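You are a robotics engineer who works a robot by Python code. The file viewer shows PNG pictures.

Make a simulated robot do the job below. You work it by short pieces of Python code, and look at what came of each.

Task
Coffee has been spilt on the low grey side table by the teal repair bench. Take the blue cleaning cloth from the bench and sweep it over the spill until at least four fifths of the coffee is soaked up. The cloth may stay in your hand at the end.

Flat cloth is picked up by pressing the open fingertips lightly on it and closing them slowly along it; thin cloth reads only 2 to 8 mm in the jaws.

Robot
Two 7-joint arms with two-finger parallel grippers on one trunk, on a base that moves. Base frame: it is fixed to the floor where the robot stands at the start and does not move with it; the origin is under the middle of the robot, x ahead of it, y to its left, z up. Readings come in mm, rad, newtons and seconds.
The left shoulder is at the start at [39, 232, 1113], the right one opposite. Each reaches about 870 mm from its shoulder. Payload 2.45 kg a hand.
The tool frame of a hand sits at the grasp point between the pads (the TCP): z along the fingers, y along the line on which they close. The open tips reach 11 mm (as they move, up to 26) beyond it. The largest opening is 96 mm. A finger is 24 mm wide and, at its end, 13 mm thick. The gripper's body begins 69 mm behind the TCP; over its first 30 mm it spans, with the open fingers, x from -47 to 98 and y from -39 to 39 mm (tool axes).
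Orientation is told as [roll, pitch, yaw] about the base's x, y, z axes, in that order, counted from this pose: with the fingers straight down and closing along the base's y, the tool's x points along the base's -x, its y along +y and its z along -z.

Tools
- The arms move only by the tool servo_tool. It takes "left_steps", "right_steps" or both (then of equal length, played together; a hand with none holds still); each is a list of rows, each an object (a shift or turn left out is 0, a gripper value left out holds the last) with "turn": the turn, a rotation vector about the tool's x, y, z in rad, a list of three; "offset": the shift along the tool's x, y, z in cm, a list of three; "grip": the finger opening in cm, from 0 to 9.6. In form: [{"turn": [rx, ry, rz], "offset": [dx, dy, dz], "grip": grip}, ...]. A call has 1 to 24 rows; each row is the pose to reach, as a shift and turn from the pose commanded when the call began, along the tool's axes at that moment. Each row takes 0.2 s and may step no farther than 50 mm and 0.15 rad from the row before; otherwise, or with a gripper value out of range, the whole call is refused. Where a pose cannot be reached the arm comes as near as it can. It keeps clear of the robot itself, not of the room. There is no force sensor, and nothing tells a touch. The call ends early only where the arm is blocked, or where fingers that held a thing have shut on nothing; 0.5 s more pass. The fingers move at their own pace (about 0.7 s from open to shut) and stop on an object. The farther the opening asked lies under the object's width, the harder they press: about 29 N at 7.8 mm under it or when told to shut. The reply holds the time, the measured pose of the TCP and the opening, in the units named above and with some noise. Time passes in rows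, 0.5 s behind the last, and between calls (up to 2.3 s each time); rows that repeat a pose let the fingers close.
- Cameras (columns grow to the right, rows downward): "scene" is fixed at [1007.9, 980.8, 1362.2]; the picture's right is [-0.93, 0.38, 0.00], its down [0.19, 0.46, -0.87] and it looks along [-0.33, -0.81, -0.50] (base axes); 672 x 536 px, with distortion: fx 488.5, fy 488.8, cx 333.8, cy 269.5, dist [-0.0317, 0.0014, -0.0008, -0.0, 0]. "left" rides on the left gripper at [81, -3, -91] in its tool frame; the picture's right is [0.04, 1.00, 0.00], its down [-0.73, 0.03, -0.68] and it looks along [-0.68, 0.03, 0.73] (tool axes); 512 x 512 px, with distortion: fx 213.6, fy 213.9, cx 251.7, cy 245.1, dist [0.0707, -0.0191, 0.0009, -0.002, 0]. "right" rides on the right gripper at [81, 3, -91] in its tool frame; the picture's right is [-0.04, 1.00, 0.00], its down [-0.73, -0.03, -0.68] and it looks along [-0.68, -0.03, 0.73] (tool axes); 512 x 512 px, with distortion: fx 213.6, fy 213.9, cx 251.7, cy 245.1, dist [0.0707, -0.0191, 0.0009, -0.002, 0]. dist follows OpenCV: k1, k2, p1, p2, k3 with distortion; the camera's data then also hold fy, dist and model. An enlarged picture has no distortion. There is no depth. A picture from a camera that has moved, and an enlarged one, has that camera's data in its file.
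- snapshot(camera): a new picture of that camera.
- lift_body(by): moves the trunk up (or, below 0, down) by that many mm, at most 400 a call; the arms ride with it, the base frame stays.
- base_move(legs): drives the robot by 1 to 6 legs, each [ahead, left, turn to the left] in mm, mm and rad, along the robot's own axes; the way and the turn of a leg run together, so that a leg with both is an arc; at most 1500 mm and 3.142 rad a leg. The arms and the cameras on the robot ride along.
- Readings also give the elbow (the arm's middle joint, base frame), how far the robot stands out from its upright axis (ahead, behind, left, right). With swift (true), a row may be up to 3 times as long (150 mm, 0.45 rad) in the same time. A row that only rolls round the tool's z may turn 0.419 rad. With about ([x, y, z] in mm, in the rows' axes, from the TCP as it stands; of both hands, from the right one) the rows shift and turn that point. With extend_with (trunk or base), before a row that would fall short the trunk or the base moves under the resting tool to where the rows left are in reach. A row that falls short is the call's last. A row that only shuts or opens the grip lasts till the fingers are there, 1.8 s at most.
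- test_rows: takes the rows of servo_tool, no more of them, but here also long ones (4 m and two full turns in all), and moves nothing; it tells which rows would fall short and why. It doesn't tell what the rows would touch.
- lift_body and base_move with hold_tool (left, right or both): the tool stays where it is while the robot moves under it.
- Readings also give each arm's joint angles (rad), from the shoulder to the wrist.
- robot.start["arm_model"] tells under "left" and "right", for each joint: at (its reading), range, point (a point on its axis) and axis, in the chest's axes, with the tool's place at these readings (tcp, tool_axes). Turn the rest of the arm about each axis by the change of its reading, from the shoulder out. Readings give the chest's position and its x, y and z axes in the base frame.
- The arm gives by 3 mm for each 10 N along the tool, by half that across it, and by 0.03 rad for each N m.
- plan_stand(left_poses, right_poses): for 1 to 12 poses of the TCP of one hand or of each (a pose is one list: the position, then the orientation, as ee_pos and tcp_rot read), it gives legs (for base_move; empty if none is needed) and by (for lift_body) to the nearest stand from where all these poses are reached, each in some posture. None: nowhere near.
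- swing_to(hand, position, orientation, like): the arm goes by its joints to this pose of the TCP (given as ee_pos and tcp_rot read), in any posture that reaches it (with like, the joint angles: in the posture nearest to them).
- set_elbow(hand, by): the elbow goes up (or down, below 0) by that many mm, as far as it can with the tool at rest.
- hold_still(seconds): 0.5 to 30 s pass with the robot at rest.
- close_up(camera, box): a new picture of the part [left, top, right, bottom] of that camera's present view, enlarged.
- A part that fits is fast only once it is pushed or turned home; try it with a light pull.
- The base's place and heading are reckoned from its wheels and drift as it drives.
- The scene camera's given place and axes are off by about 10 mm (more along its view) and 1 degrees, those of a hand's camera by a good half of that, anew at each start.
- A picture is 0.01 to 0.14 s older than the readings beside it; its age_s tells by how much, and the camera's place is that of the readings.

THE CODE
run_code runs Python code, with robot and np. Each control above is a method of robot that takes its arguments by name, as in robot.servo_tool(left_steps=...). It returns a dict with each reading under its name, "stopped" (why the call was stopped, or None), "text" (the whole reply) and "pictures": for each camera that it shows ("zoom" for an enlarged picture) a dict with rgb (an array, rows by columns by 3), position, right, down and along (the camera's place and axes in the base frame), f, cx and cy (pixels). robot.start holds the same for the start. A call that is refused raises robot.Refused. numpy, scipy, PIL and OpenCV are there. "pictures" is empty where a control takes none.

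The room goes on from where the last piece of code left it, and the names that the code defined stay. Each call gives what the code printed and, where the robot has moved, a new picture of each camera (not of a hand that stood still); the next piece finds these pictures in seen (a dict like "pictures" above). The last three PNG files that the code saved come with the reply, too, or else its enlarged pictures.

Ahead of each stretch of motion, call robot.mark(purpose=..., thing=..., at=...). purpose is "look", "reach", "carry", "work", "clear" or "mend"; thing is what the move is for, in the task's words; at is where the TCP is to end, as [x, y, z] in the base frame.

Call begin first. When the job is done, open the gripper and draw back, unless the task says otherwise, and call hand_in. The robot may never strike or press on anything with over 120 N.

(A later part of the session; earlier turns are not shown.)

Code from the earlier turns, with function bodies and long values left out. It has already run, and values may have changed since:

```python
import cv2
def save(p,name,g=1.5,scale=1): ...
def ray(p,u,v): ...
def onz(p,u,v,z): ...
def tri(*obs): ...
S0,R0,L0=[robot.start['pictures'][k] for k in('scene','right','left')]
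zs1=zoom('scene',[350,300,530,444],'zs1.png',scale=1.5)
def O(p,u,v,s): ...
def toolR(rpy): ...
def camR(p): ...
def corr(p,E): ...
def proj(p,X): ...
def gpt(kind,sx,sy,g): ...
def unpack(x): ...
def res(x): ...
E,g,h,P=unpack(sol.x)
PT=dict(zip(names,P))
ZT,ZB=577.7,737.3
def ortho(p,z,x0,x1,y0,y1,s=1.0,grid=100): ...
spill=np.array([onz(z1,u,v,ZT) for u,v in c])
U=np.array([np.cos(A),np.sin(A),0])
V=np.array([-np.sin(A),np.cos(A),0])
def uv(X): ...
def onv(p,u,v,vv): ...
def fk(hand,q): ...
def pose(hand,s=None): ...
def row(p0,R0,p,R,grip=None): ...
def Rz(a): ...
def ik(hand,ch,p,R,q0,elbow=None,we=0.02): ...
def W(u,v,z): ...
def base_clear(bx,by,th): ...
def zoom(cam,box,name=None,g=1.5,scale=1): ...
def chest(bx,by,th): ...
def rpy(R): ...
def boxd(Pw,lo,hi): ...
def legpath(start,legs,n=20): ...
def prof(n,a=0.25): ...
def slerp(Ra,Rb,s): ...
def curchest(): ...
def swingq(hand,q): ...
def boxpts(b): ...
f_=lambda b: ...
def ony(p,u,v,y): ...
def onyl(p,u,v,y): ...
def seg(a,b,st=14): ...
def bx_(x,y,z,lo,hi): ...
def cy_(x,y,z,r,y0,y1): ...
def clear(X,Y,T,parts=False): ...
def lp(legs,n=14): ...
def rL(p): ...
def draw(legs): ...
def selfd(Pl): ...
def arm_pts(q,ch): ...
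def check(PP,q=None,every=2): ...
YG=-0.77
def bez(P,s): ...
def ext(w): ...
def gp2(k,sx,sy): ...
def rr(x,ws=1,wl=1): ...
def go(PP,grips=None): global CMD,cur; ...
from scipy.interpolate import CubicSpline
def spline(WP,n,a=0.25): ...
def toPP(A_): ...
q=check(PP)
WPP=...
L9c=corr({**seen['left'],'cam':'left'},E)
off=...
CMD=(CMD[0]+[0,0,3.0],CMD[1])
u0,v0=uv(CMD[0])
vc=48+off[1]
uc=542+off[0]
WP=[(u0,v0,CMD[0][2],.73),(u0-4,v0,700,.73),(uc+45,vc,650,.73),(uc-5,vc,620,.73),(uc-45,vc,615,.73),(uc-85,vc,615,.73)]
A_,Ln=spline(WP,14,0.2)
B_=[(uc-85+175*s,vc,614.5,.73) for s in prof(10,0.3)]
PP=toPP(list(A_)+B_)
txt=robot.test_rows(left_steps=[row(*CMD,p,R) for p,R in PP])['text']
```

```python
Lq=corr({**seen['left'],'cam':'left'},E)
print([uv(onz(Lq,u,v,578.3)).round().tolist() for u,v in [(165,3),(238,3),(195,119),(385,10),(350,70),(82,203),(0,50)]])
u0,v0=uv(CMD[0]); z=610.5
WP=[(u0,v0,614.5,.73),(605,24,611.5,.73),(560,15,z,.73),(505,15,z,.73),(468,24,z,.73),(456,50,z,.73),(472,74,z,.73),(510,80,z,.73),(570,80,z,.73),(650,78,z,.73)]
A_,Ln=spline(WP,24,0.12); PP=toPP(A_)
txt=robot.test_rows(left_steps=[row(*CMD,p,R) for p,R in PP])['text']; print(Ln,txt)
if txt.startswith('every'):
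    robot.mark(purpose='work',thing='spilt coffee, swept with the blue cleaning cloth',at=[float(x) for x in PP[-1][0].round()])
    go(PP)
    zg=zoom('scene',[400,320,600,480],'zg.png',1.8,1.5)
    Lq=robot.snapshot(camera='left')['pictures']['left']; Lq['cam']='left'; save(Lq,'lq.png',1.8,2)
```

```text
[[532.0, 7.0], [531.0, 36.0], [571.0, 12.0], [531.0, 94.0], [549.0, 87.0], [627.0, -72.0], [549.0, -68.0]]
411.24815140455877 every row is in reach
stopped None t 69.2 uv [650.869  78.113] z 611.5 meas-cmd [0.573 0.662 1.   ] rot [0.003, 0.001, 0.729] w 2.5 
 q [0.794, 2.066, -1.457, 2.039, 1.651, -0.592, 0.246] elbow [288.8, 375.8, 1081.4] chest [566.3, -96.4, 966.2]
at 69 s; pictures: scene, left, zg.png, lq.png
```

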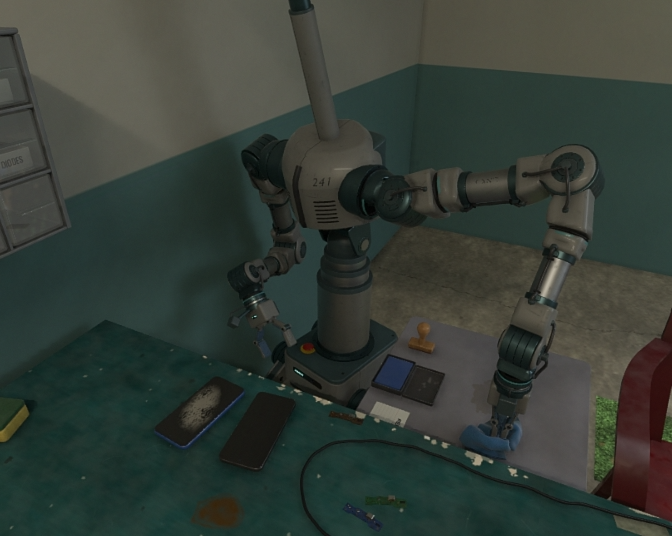

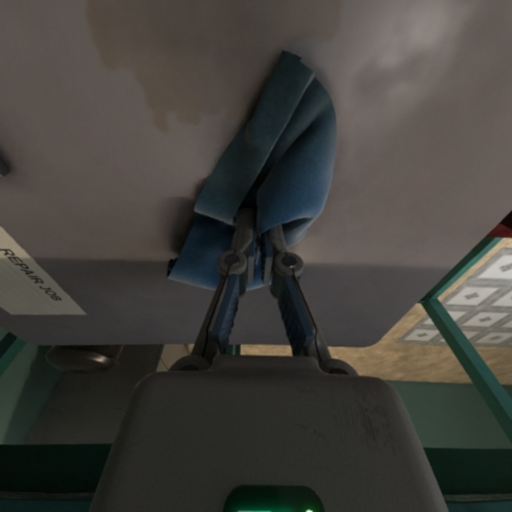

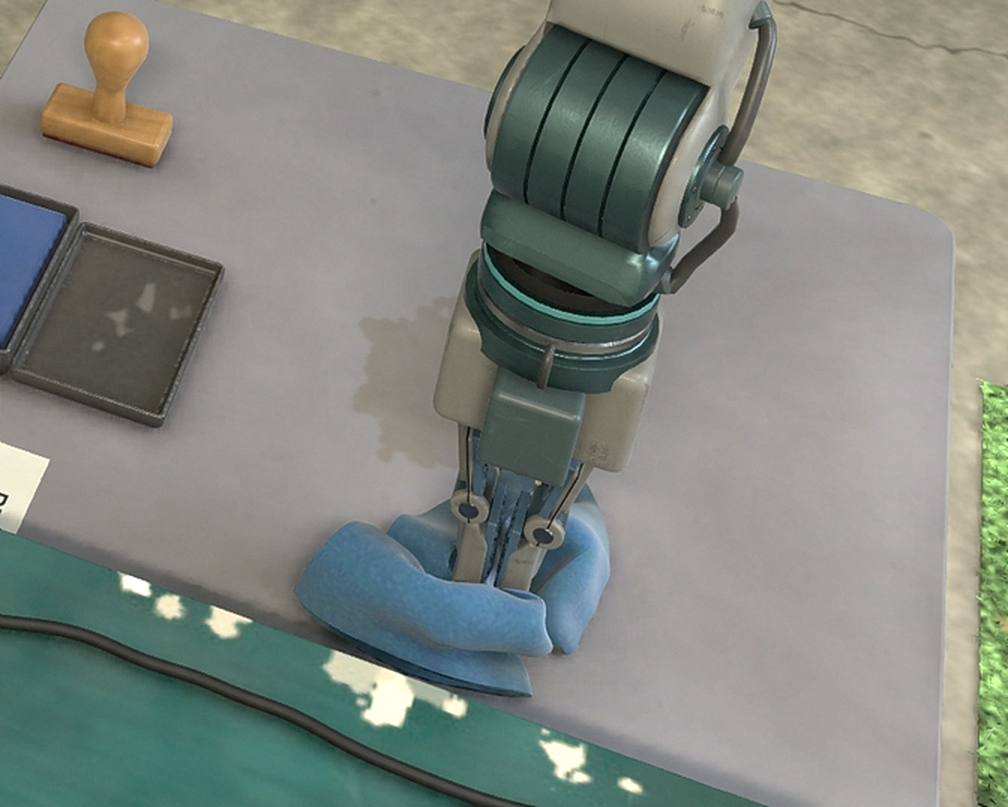

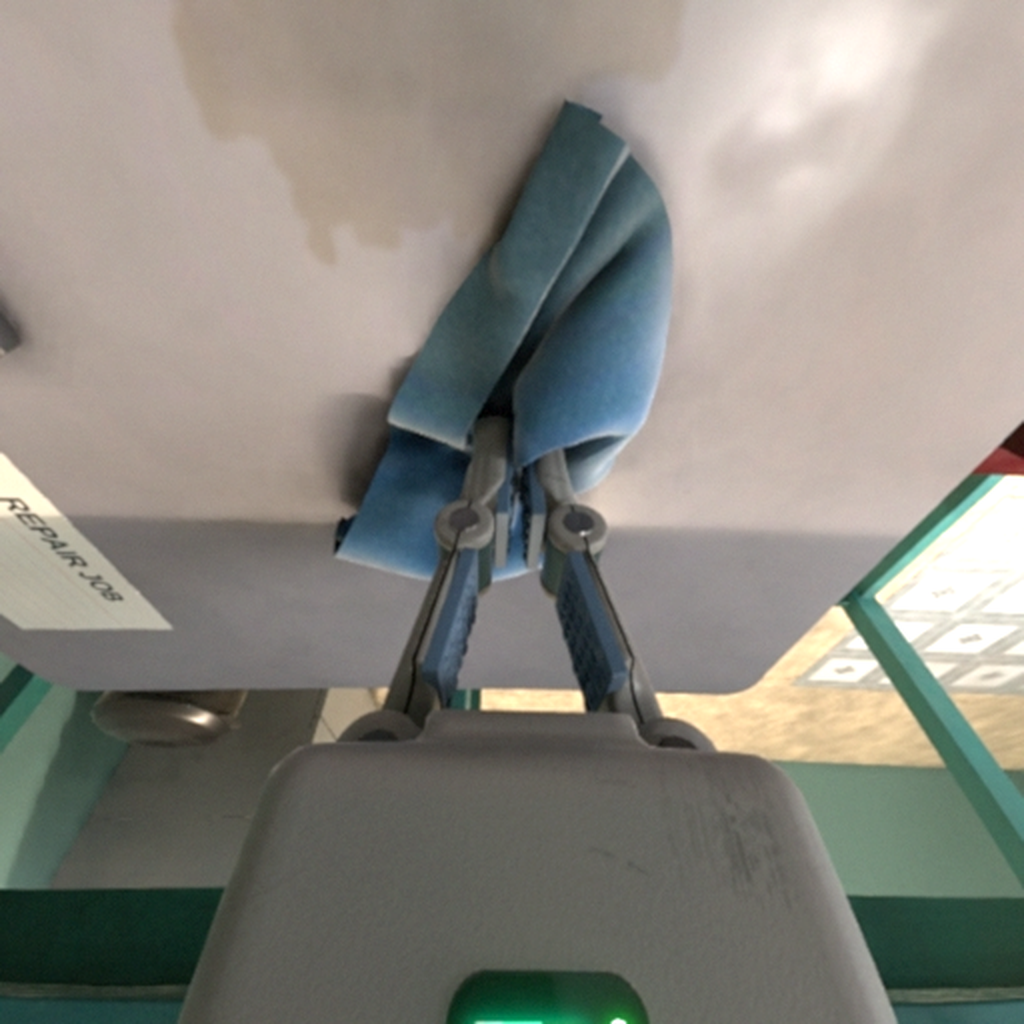

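```python
def orthouv(p,u0=440,u1=650,v0=-50,v1=160,s=4):
    us=np.arange(u0,u1,1/s); vs=np.arange(v0,v1,1/s); UU,VV=np.meshgrid(us,vs,indexing='ij')
    Pw=UU[...,None]*U+VV[...,None]*V+[0,0,ZT]; m=proj(corr(p,E),Pw).astype(np.float32)
    return cv2.remap(p['rgb'],m[...,0],m[...,1],cv2.INTER_LINEAR).astype(float)
def tint(im):
    b=cv2.GaussianBlur(im,(0,0),4)+1e-3; t=np.log(b[...,0]/b[...,2]); return t-np.median(t[20:120,20:120])
o0=orthouv(zs1); o1=orthouv(zg); t0=tint(o0); t1=tint(o1)
print('start: max',t0.max(),'sum',t0[t0>0.04].sum()/16); print('film',t1[300:520,200:300].mean())
save(np.hstack([o0,o1]),'cmp.png',1.8,0.8)
```

```text
start: max 1.8662259396562235 sum 7679.508507260582
film 0.0769534858538393
at 69 s; pictures: cmp.png
```

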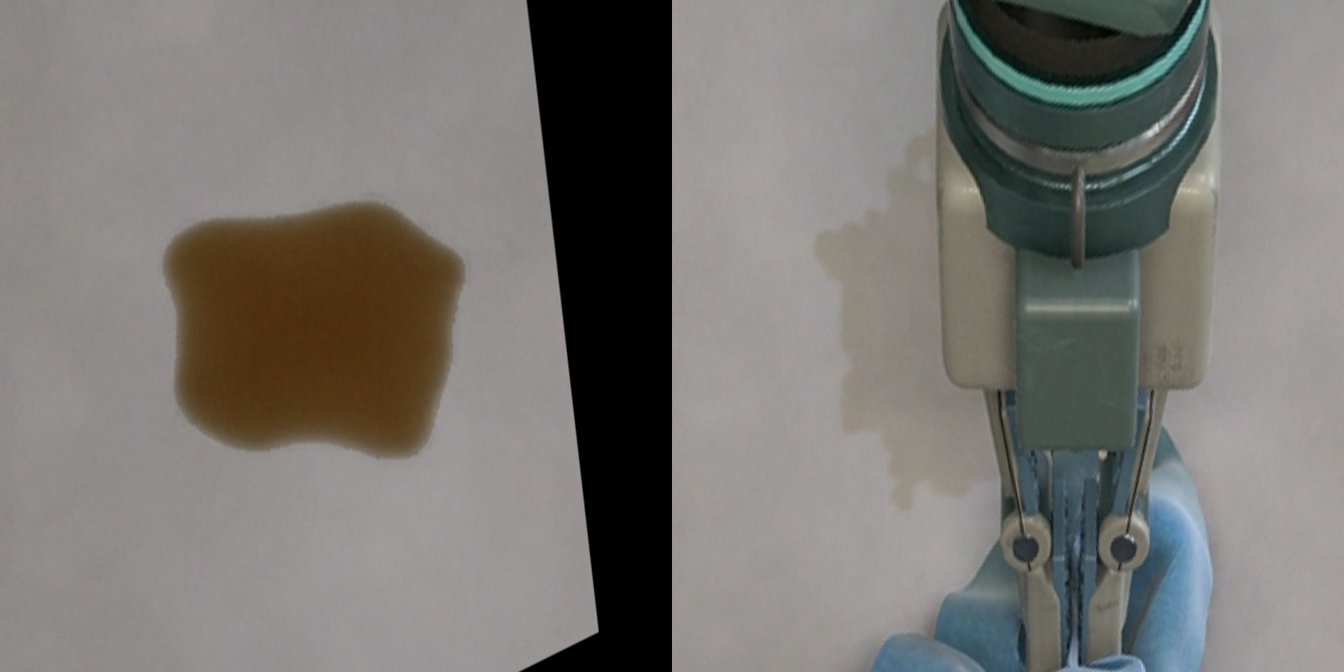

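```python
u0,v0=uv(CMD[0]); z=609.5
WP=[(u0,v0,CMD[0][2],.73),(605,48,z,.73),(560,30,z,.73),(510,28,z,.73),(482,48,z,.73),(492,78,z,.73),(530,100,z,.73),(555,130,z,.73),(565,175,z,.73)]
A_,Ln=spline(WP,22,0.12); PP=toPP(A_)
txt=robot.test_rows(left_steps=[row(*CMD,p,R) for p,R in PP])['text']; print(Ln,txt)
if txt.startswith('every'):
    robot.mark(purpose='work',thing='spilt coffee, swept with the blue cleaning cloth',at=[float(x) for x in PP[-1][0].round()])
    go(PP)
    zg=zoom('scene',[400,320,600,480],'zg.png',1.8,1.5)
    o1=orthouv(zg); t1=tint(o1); print('film',t1[300:520,200:300].mean()); save(np.hstack([o0,o1]),'cmp.png',1.8,0.8)
```

```text
347.68902575824393 every row is in reach
stopped None t 74.1 uv [566.374 175.092] z 611.5 meas-cmd [0.965 0.983 2.   ] rot [0.001, 0.001, 0.729] w 2.5 
 q [-0.29, 2.173, -1.325, 1.845, 1.014, 0.457, 1.04] elbow [445.6, 435.3, 1100.3] chest [566.7, -96.5, 966.4]
film 0.07336679976560898
at 74 s; pictures: scene, left, zg.png, cmp.png
```

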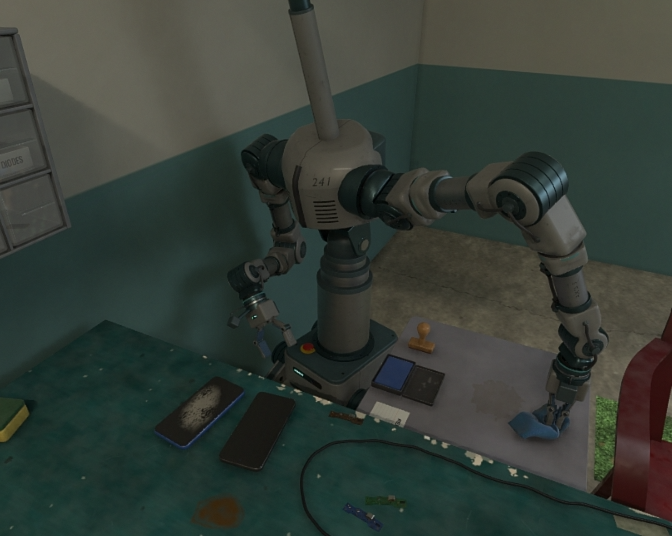

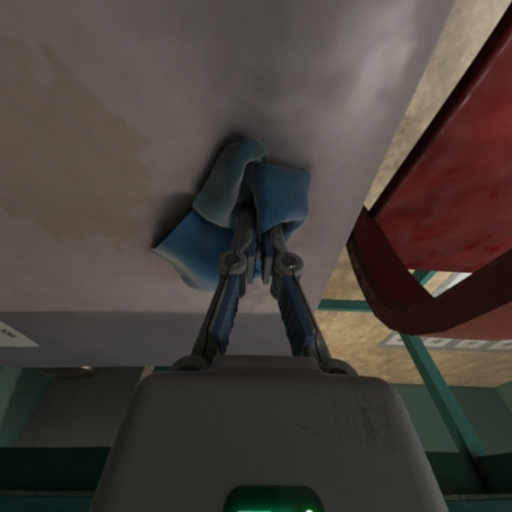

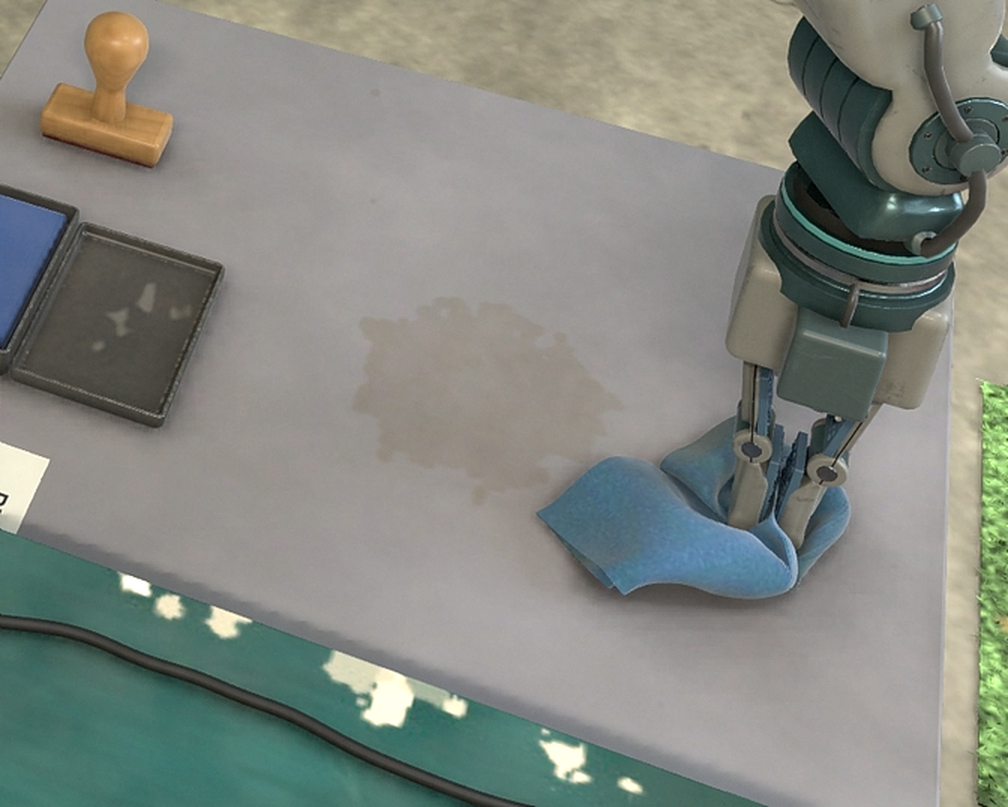

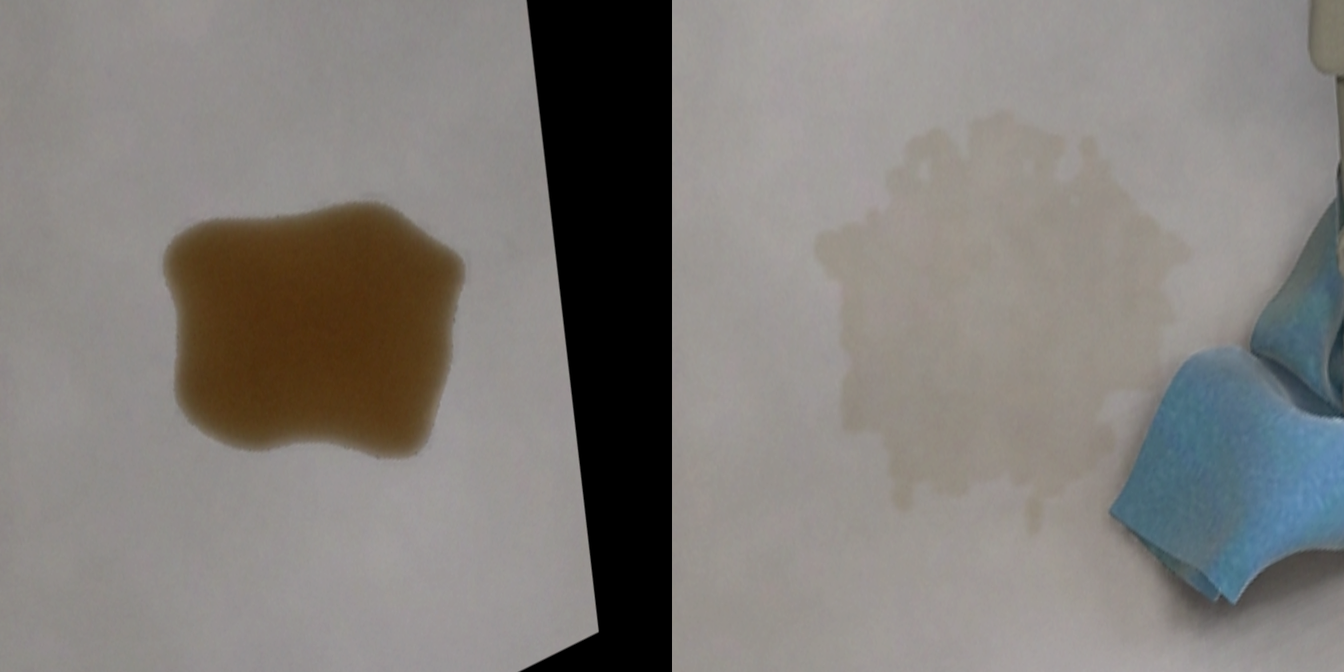

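```python
m=np.zeros(t1.shape,bool); m[120:680,160:660]=True; m&=(t1>0.035)&(o1[...,0]>85)
print('film area',m.sum()/16,'share left',t1[m].sum()/t0[t0>0.04].sum())
u0,v0=uv(CMD[0])
A_,Ln=spline([(u0,v0,CMD[0][2],.73),(u0,v0-3,680,.73),(u0,v0-15,765,.73)],9,0.35); PP=toPP(A_)
check(PP,every=3)
txt=robot.test_rows(left_steps=[row(*CMD,p,R) for p,R in PP])['text']; print(txt)
if txt.startswith('every'):
    robot.mark(purpose='clear',thing='blue cleaning cloth, lifted off the side table',at=[float(x) for x in PP[-1][0].round()])
    go(PP)
    zg=zoom('scene',[400,320,600,480],'zg.png',1.8,1.5)
    Sf=robot.snapshot(camera='scene')['pictures']['scene']
    d=np.abs(cv2.GaussianBlur(Sf['rgb'].astype(float),(0,0),1)-cv2.GaussianBlur(S0['rgb'].astype(float),(0,0),1)); save(np.clip(d*6,0,255),'d.png',1,1.5)
```

```text
film area 0.0 share left 0.0
[565. 174.] 648 [-0.3   2.26 -1.37  1.88  0.99  0.52  1.07] err 0.0 elb [ 460.  424. 1120.] cab 860.0 bench 244.0 269.0
[565. 166.] 727 [-0.29  2.46 -1.49  1.96  0.93  0.69  1.12] err 0.0 elb [ 502.  395. 1166.] cab 843.0 bench 251.0 306.0
[565. 160.] 765 [-0.29  2.55 -1.55  1.99  0.9   0.78  1.15] err 0.0 elb [ 521.  378. 1185.] cab 834.0 bench 262.0 329.0
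every row is in reach
stopped None t 76.1 uv [565.212 160.86 ] z 764.4 meas-cmd [-0.414  0.783 -0.6  ] rot [0.004, -0.001, 0.731] w 2.5 
 q [-0.278, 2.559, -1.569, 1.995, 0.895, 0.782, 1.133] elbow [521.4, 374.0, 1182.9] chest [565.9, -97.0, 964.0]
at 78 s; pictures: scene, left, zg.png, d.png
```

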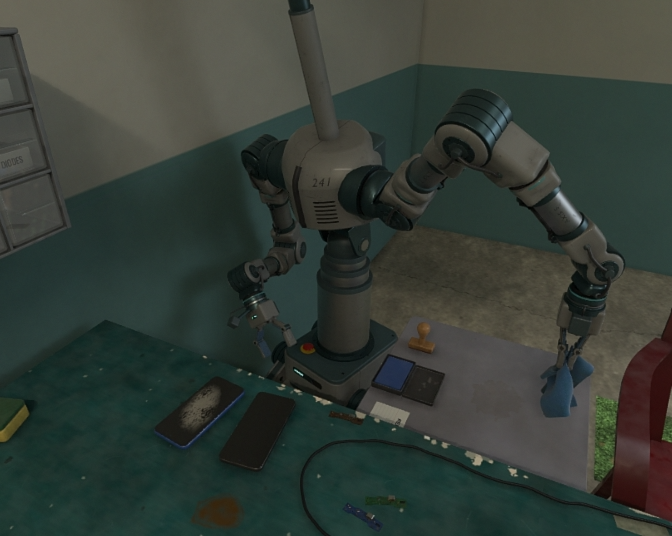

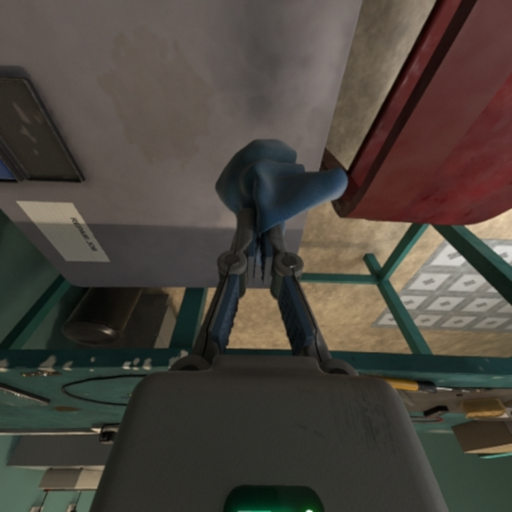

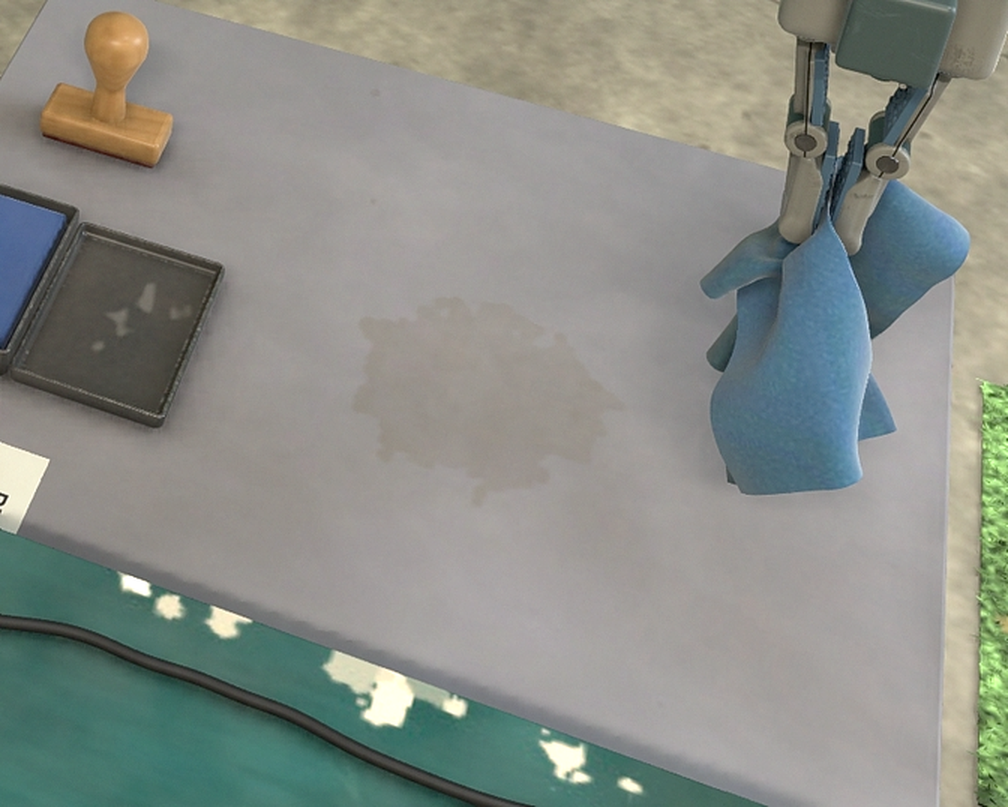

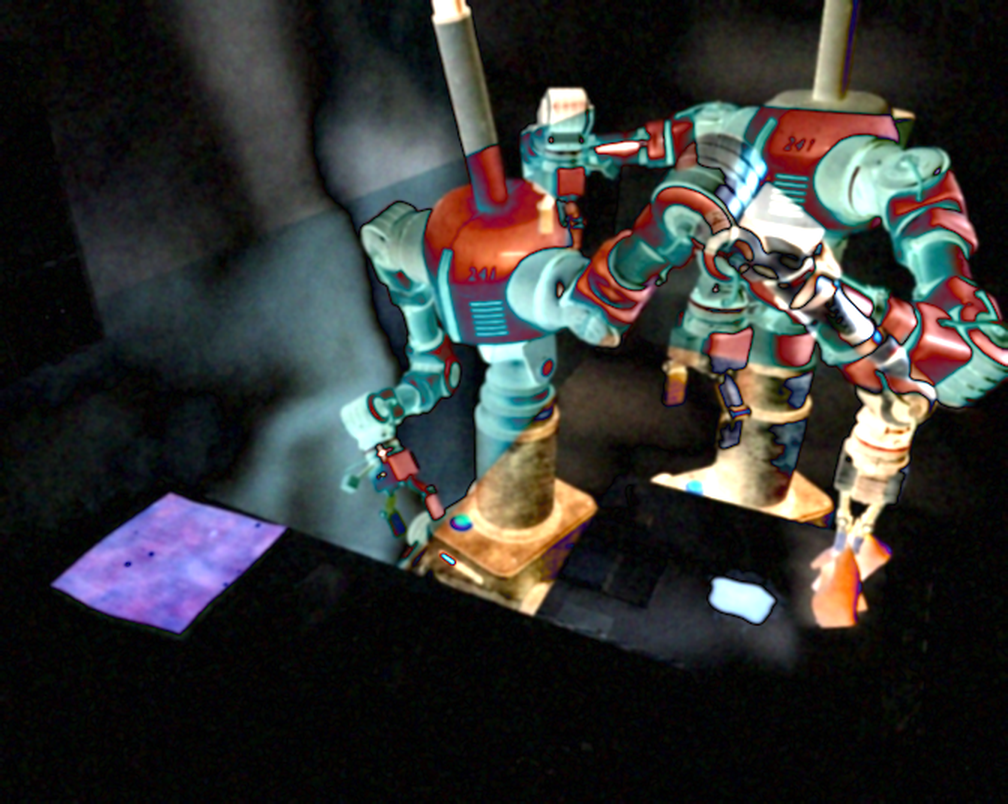

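```python
o1=orthouv(zg); t1=tint(o1); print('table brightness',o1[400,400])
m=np.zeros(t1.shape,bool); m[120:690,160:670]=True; m&=(t1>0.03)
print('film area',m.sum()/16,'mean tint',t1[m].mean(),'max',t1[m].max(),'share left',t1[m].sum()/t0[t0>0.04].sum())
```

```text
table brightness [79. 76. 72.]
film area 10092.25 mean tint 0.05518888924757375 max 0.09562735093272841 share left 0.07252808783039046
at 78 s; pictures: none, as the robot has not moved
```

Request:
hand_in()

```text
Handed in.
```

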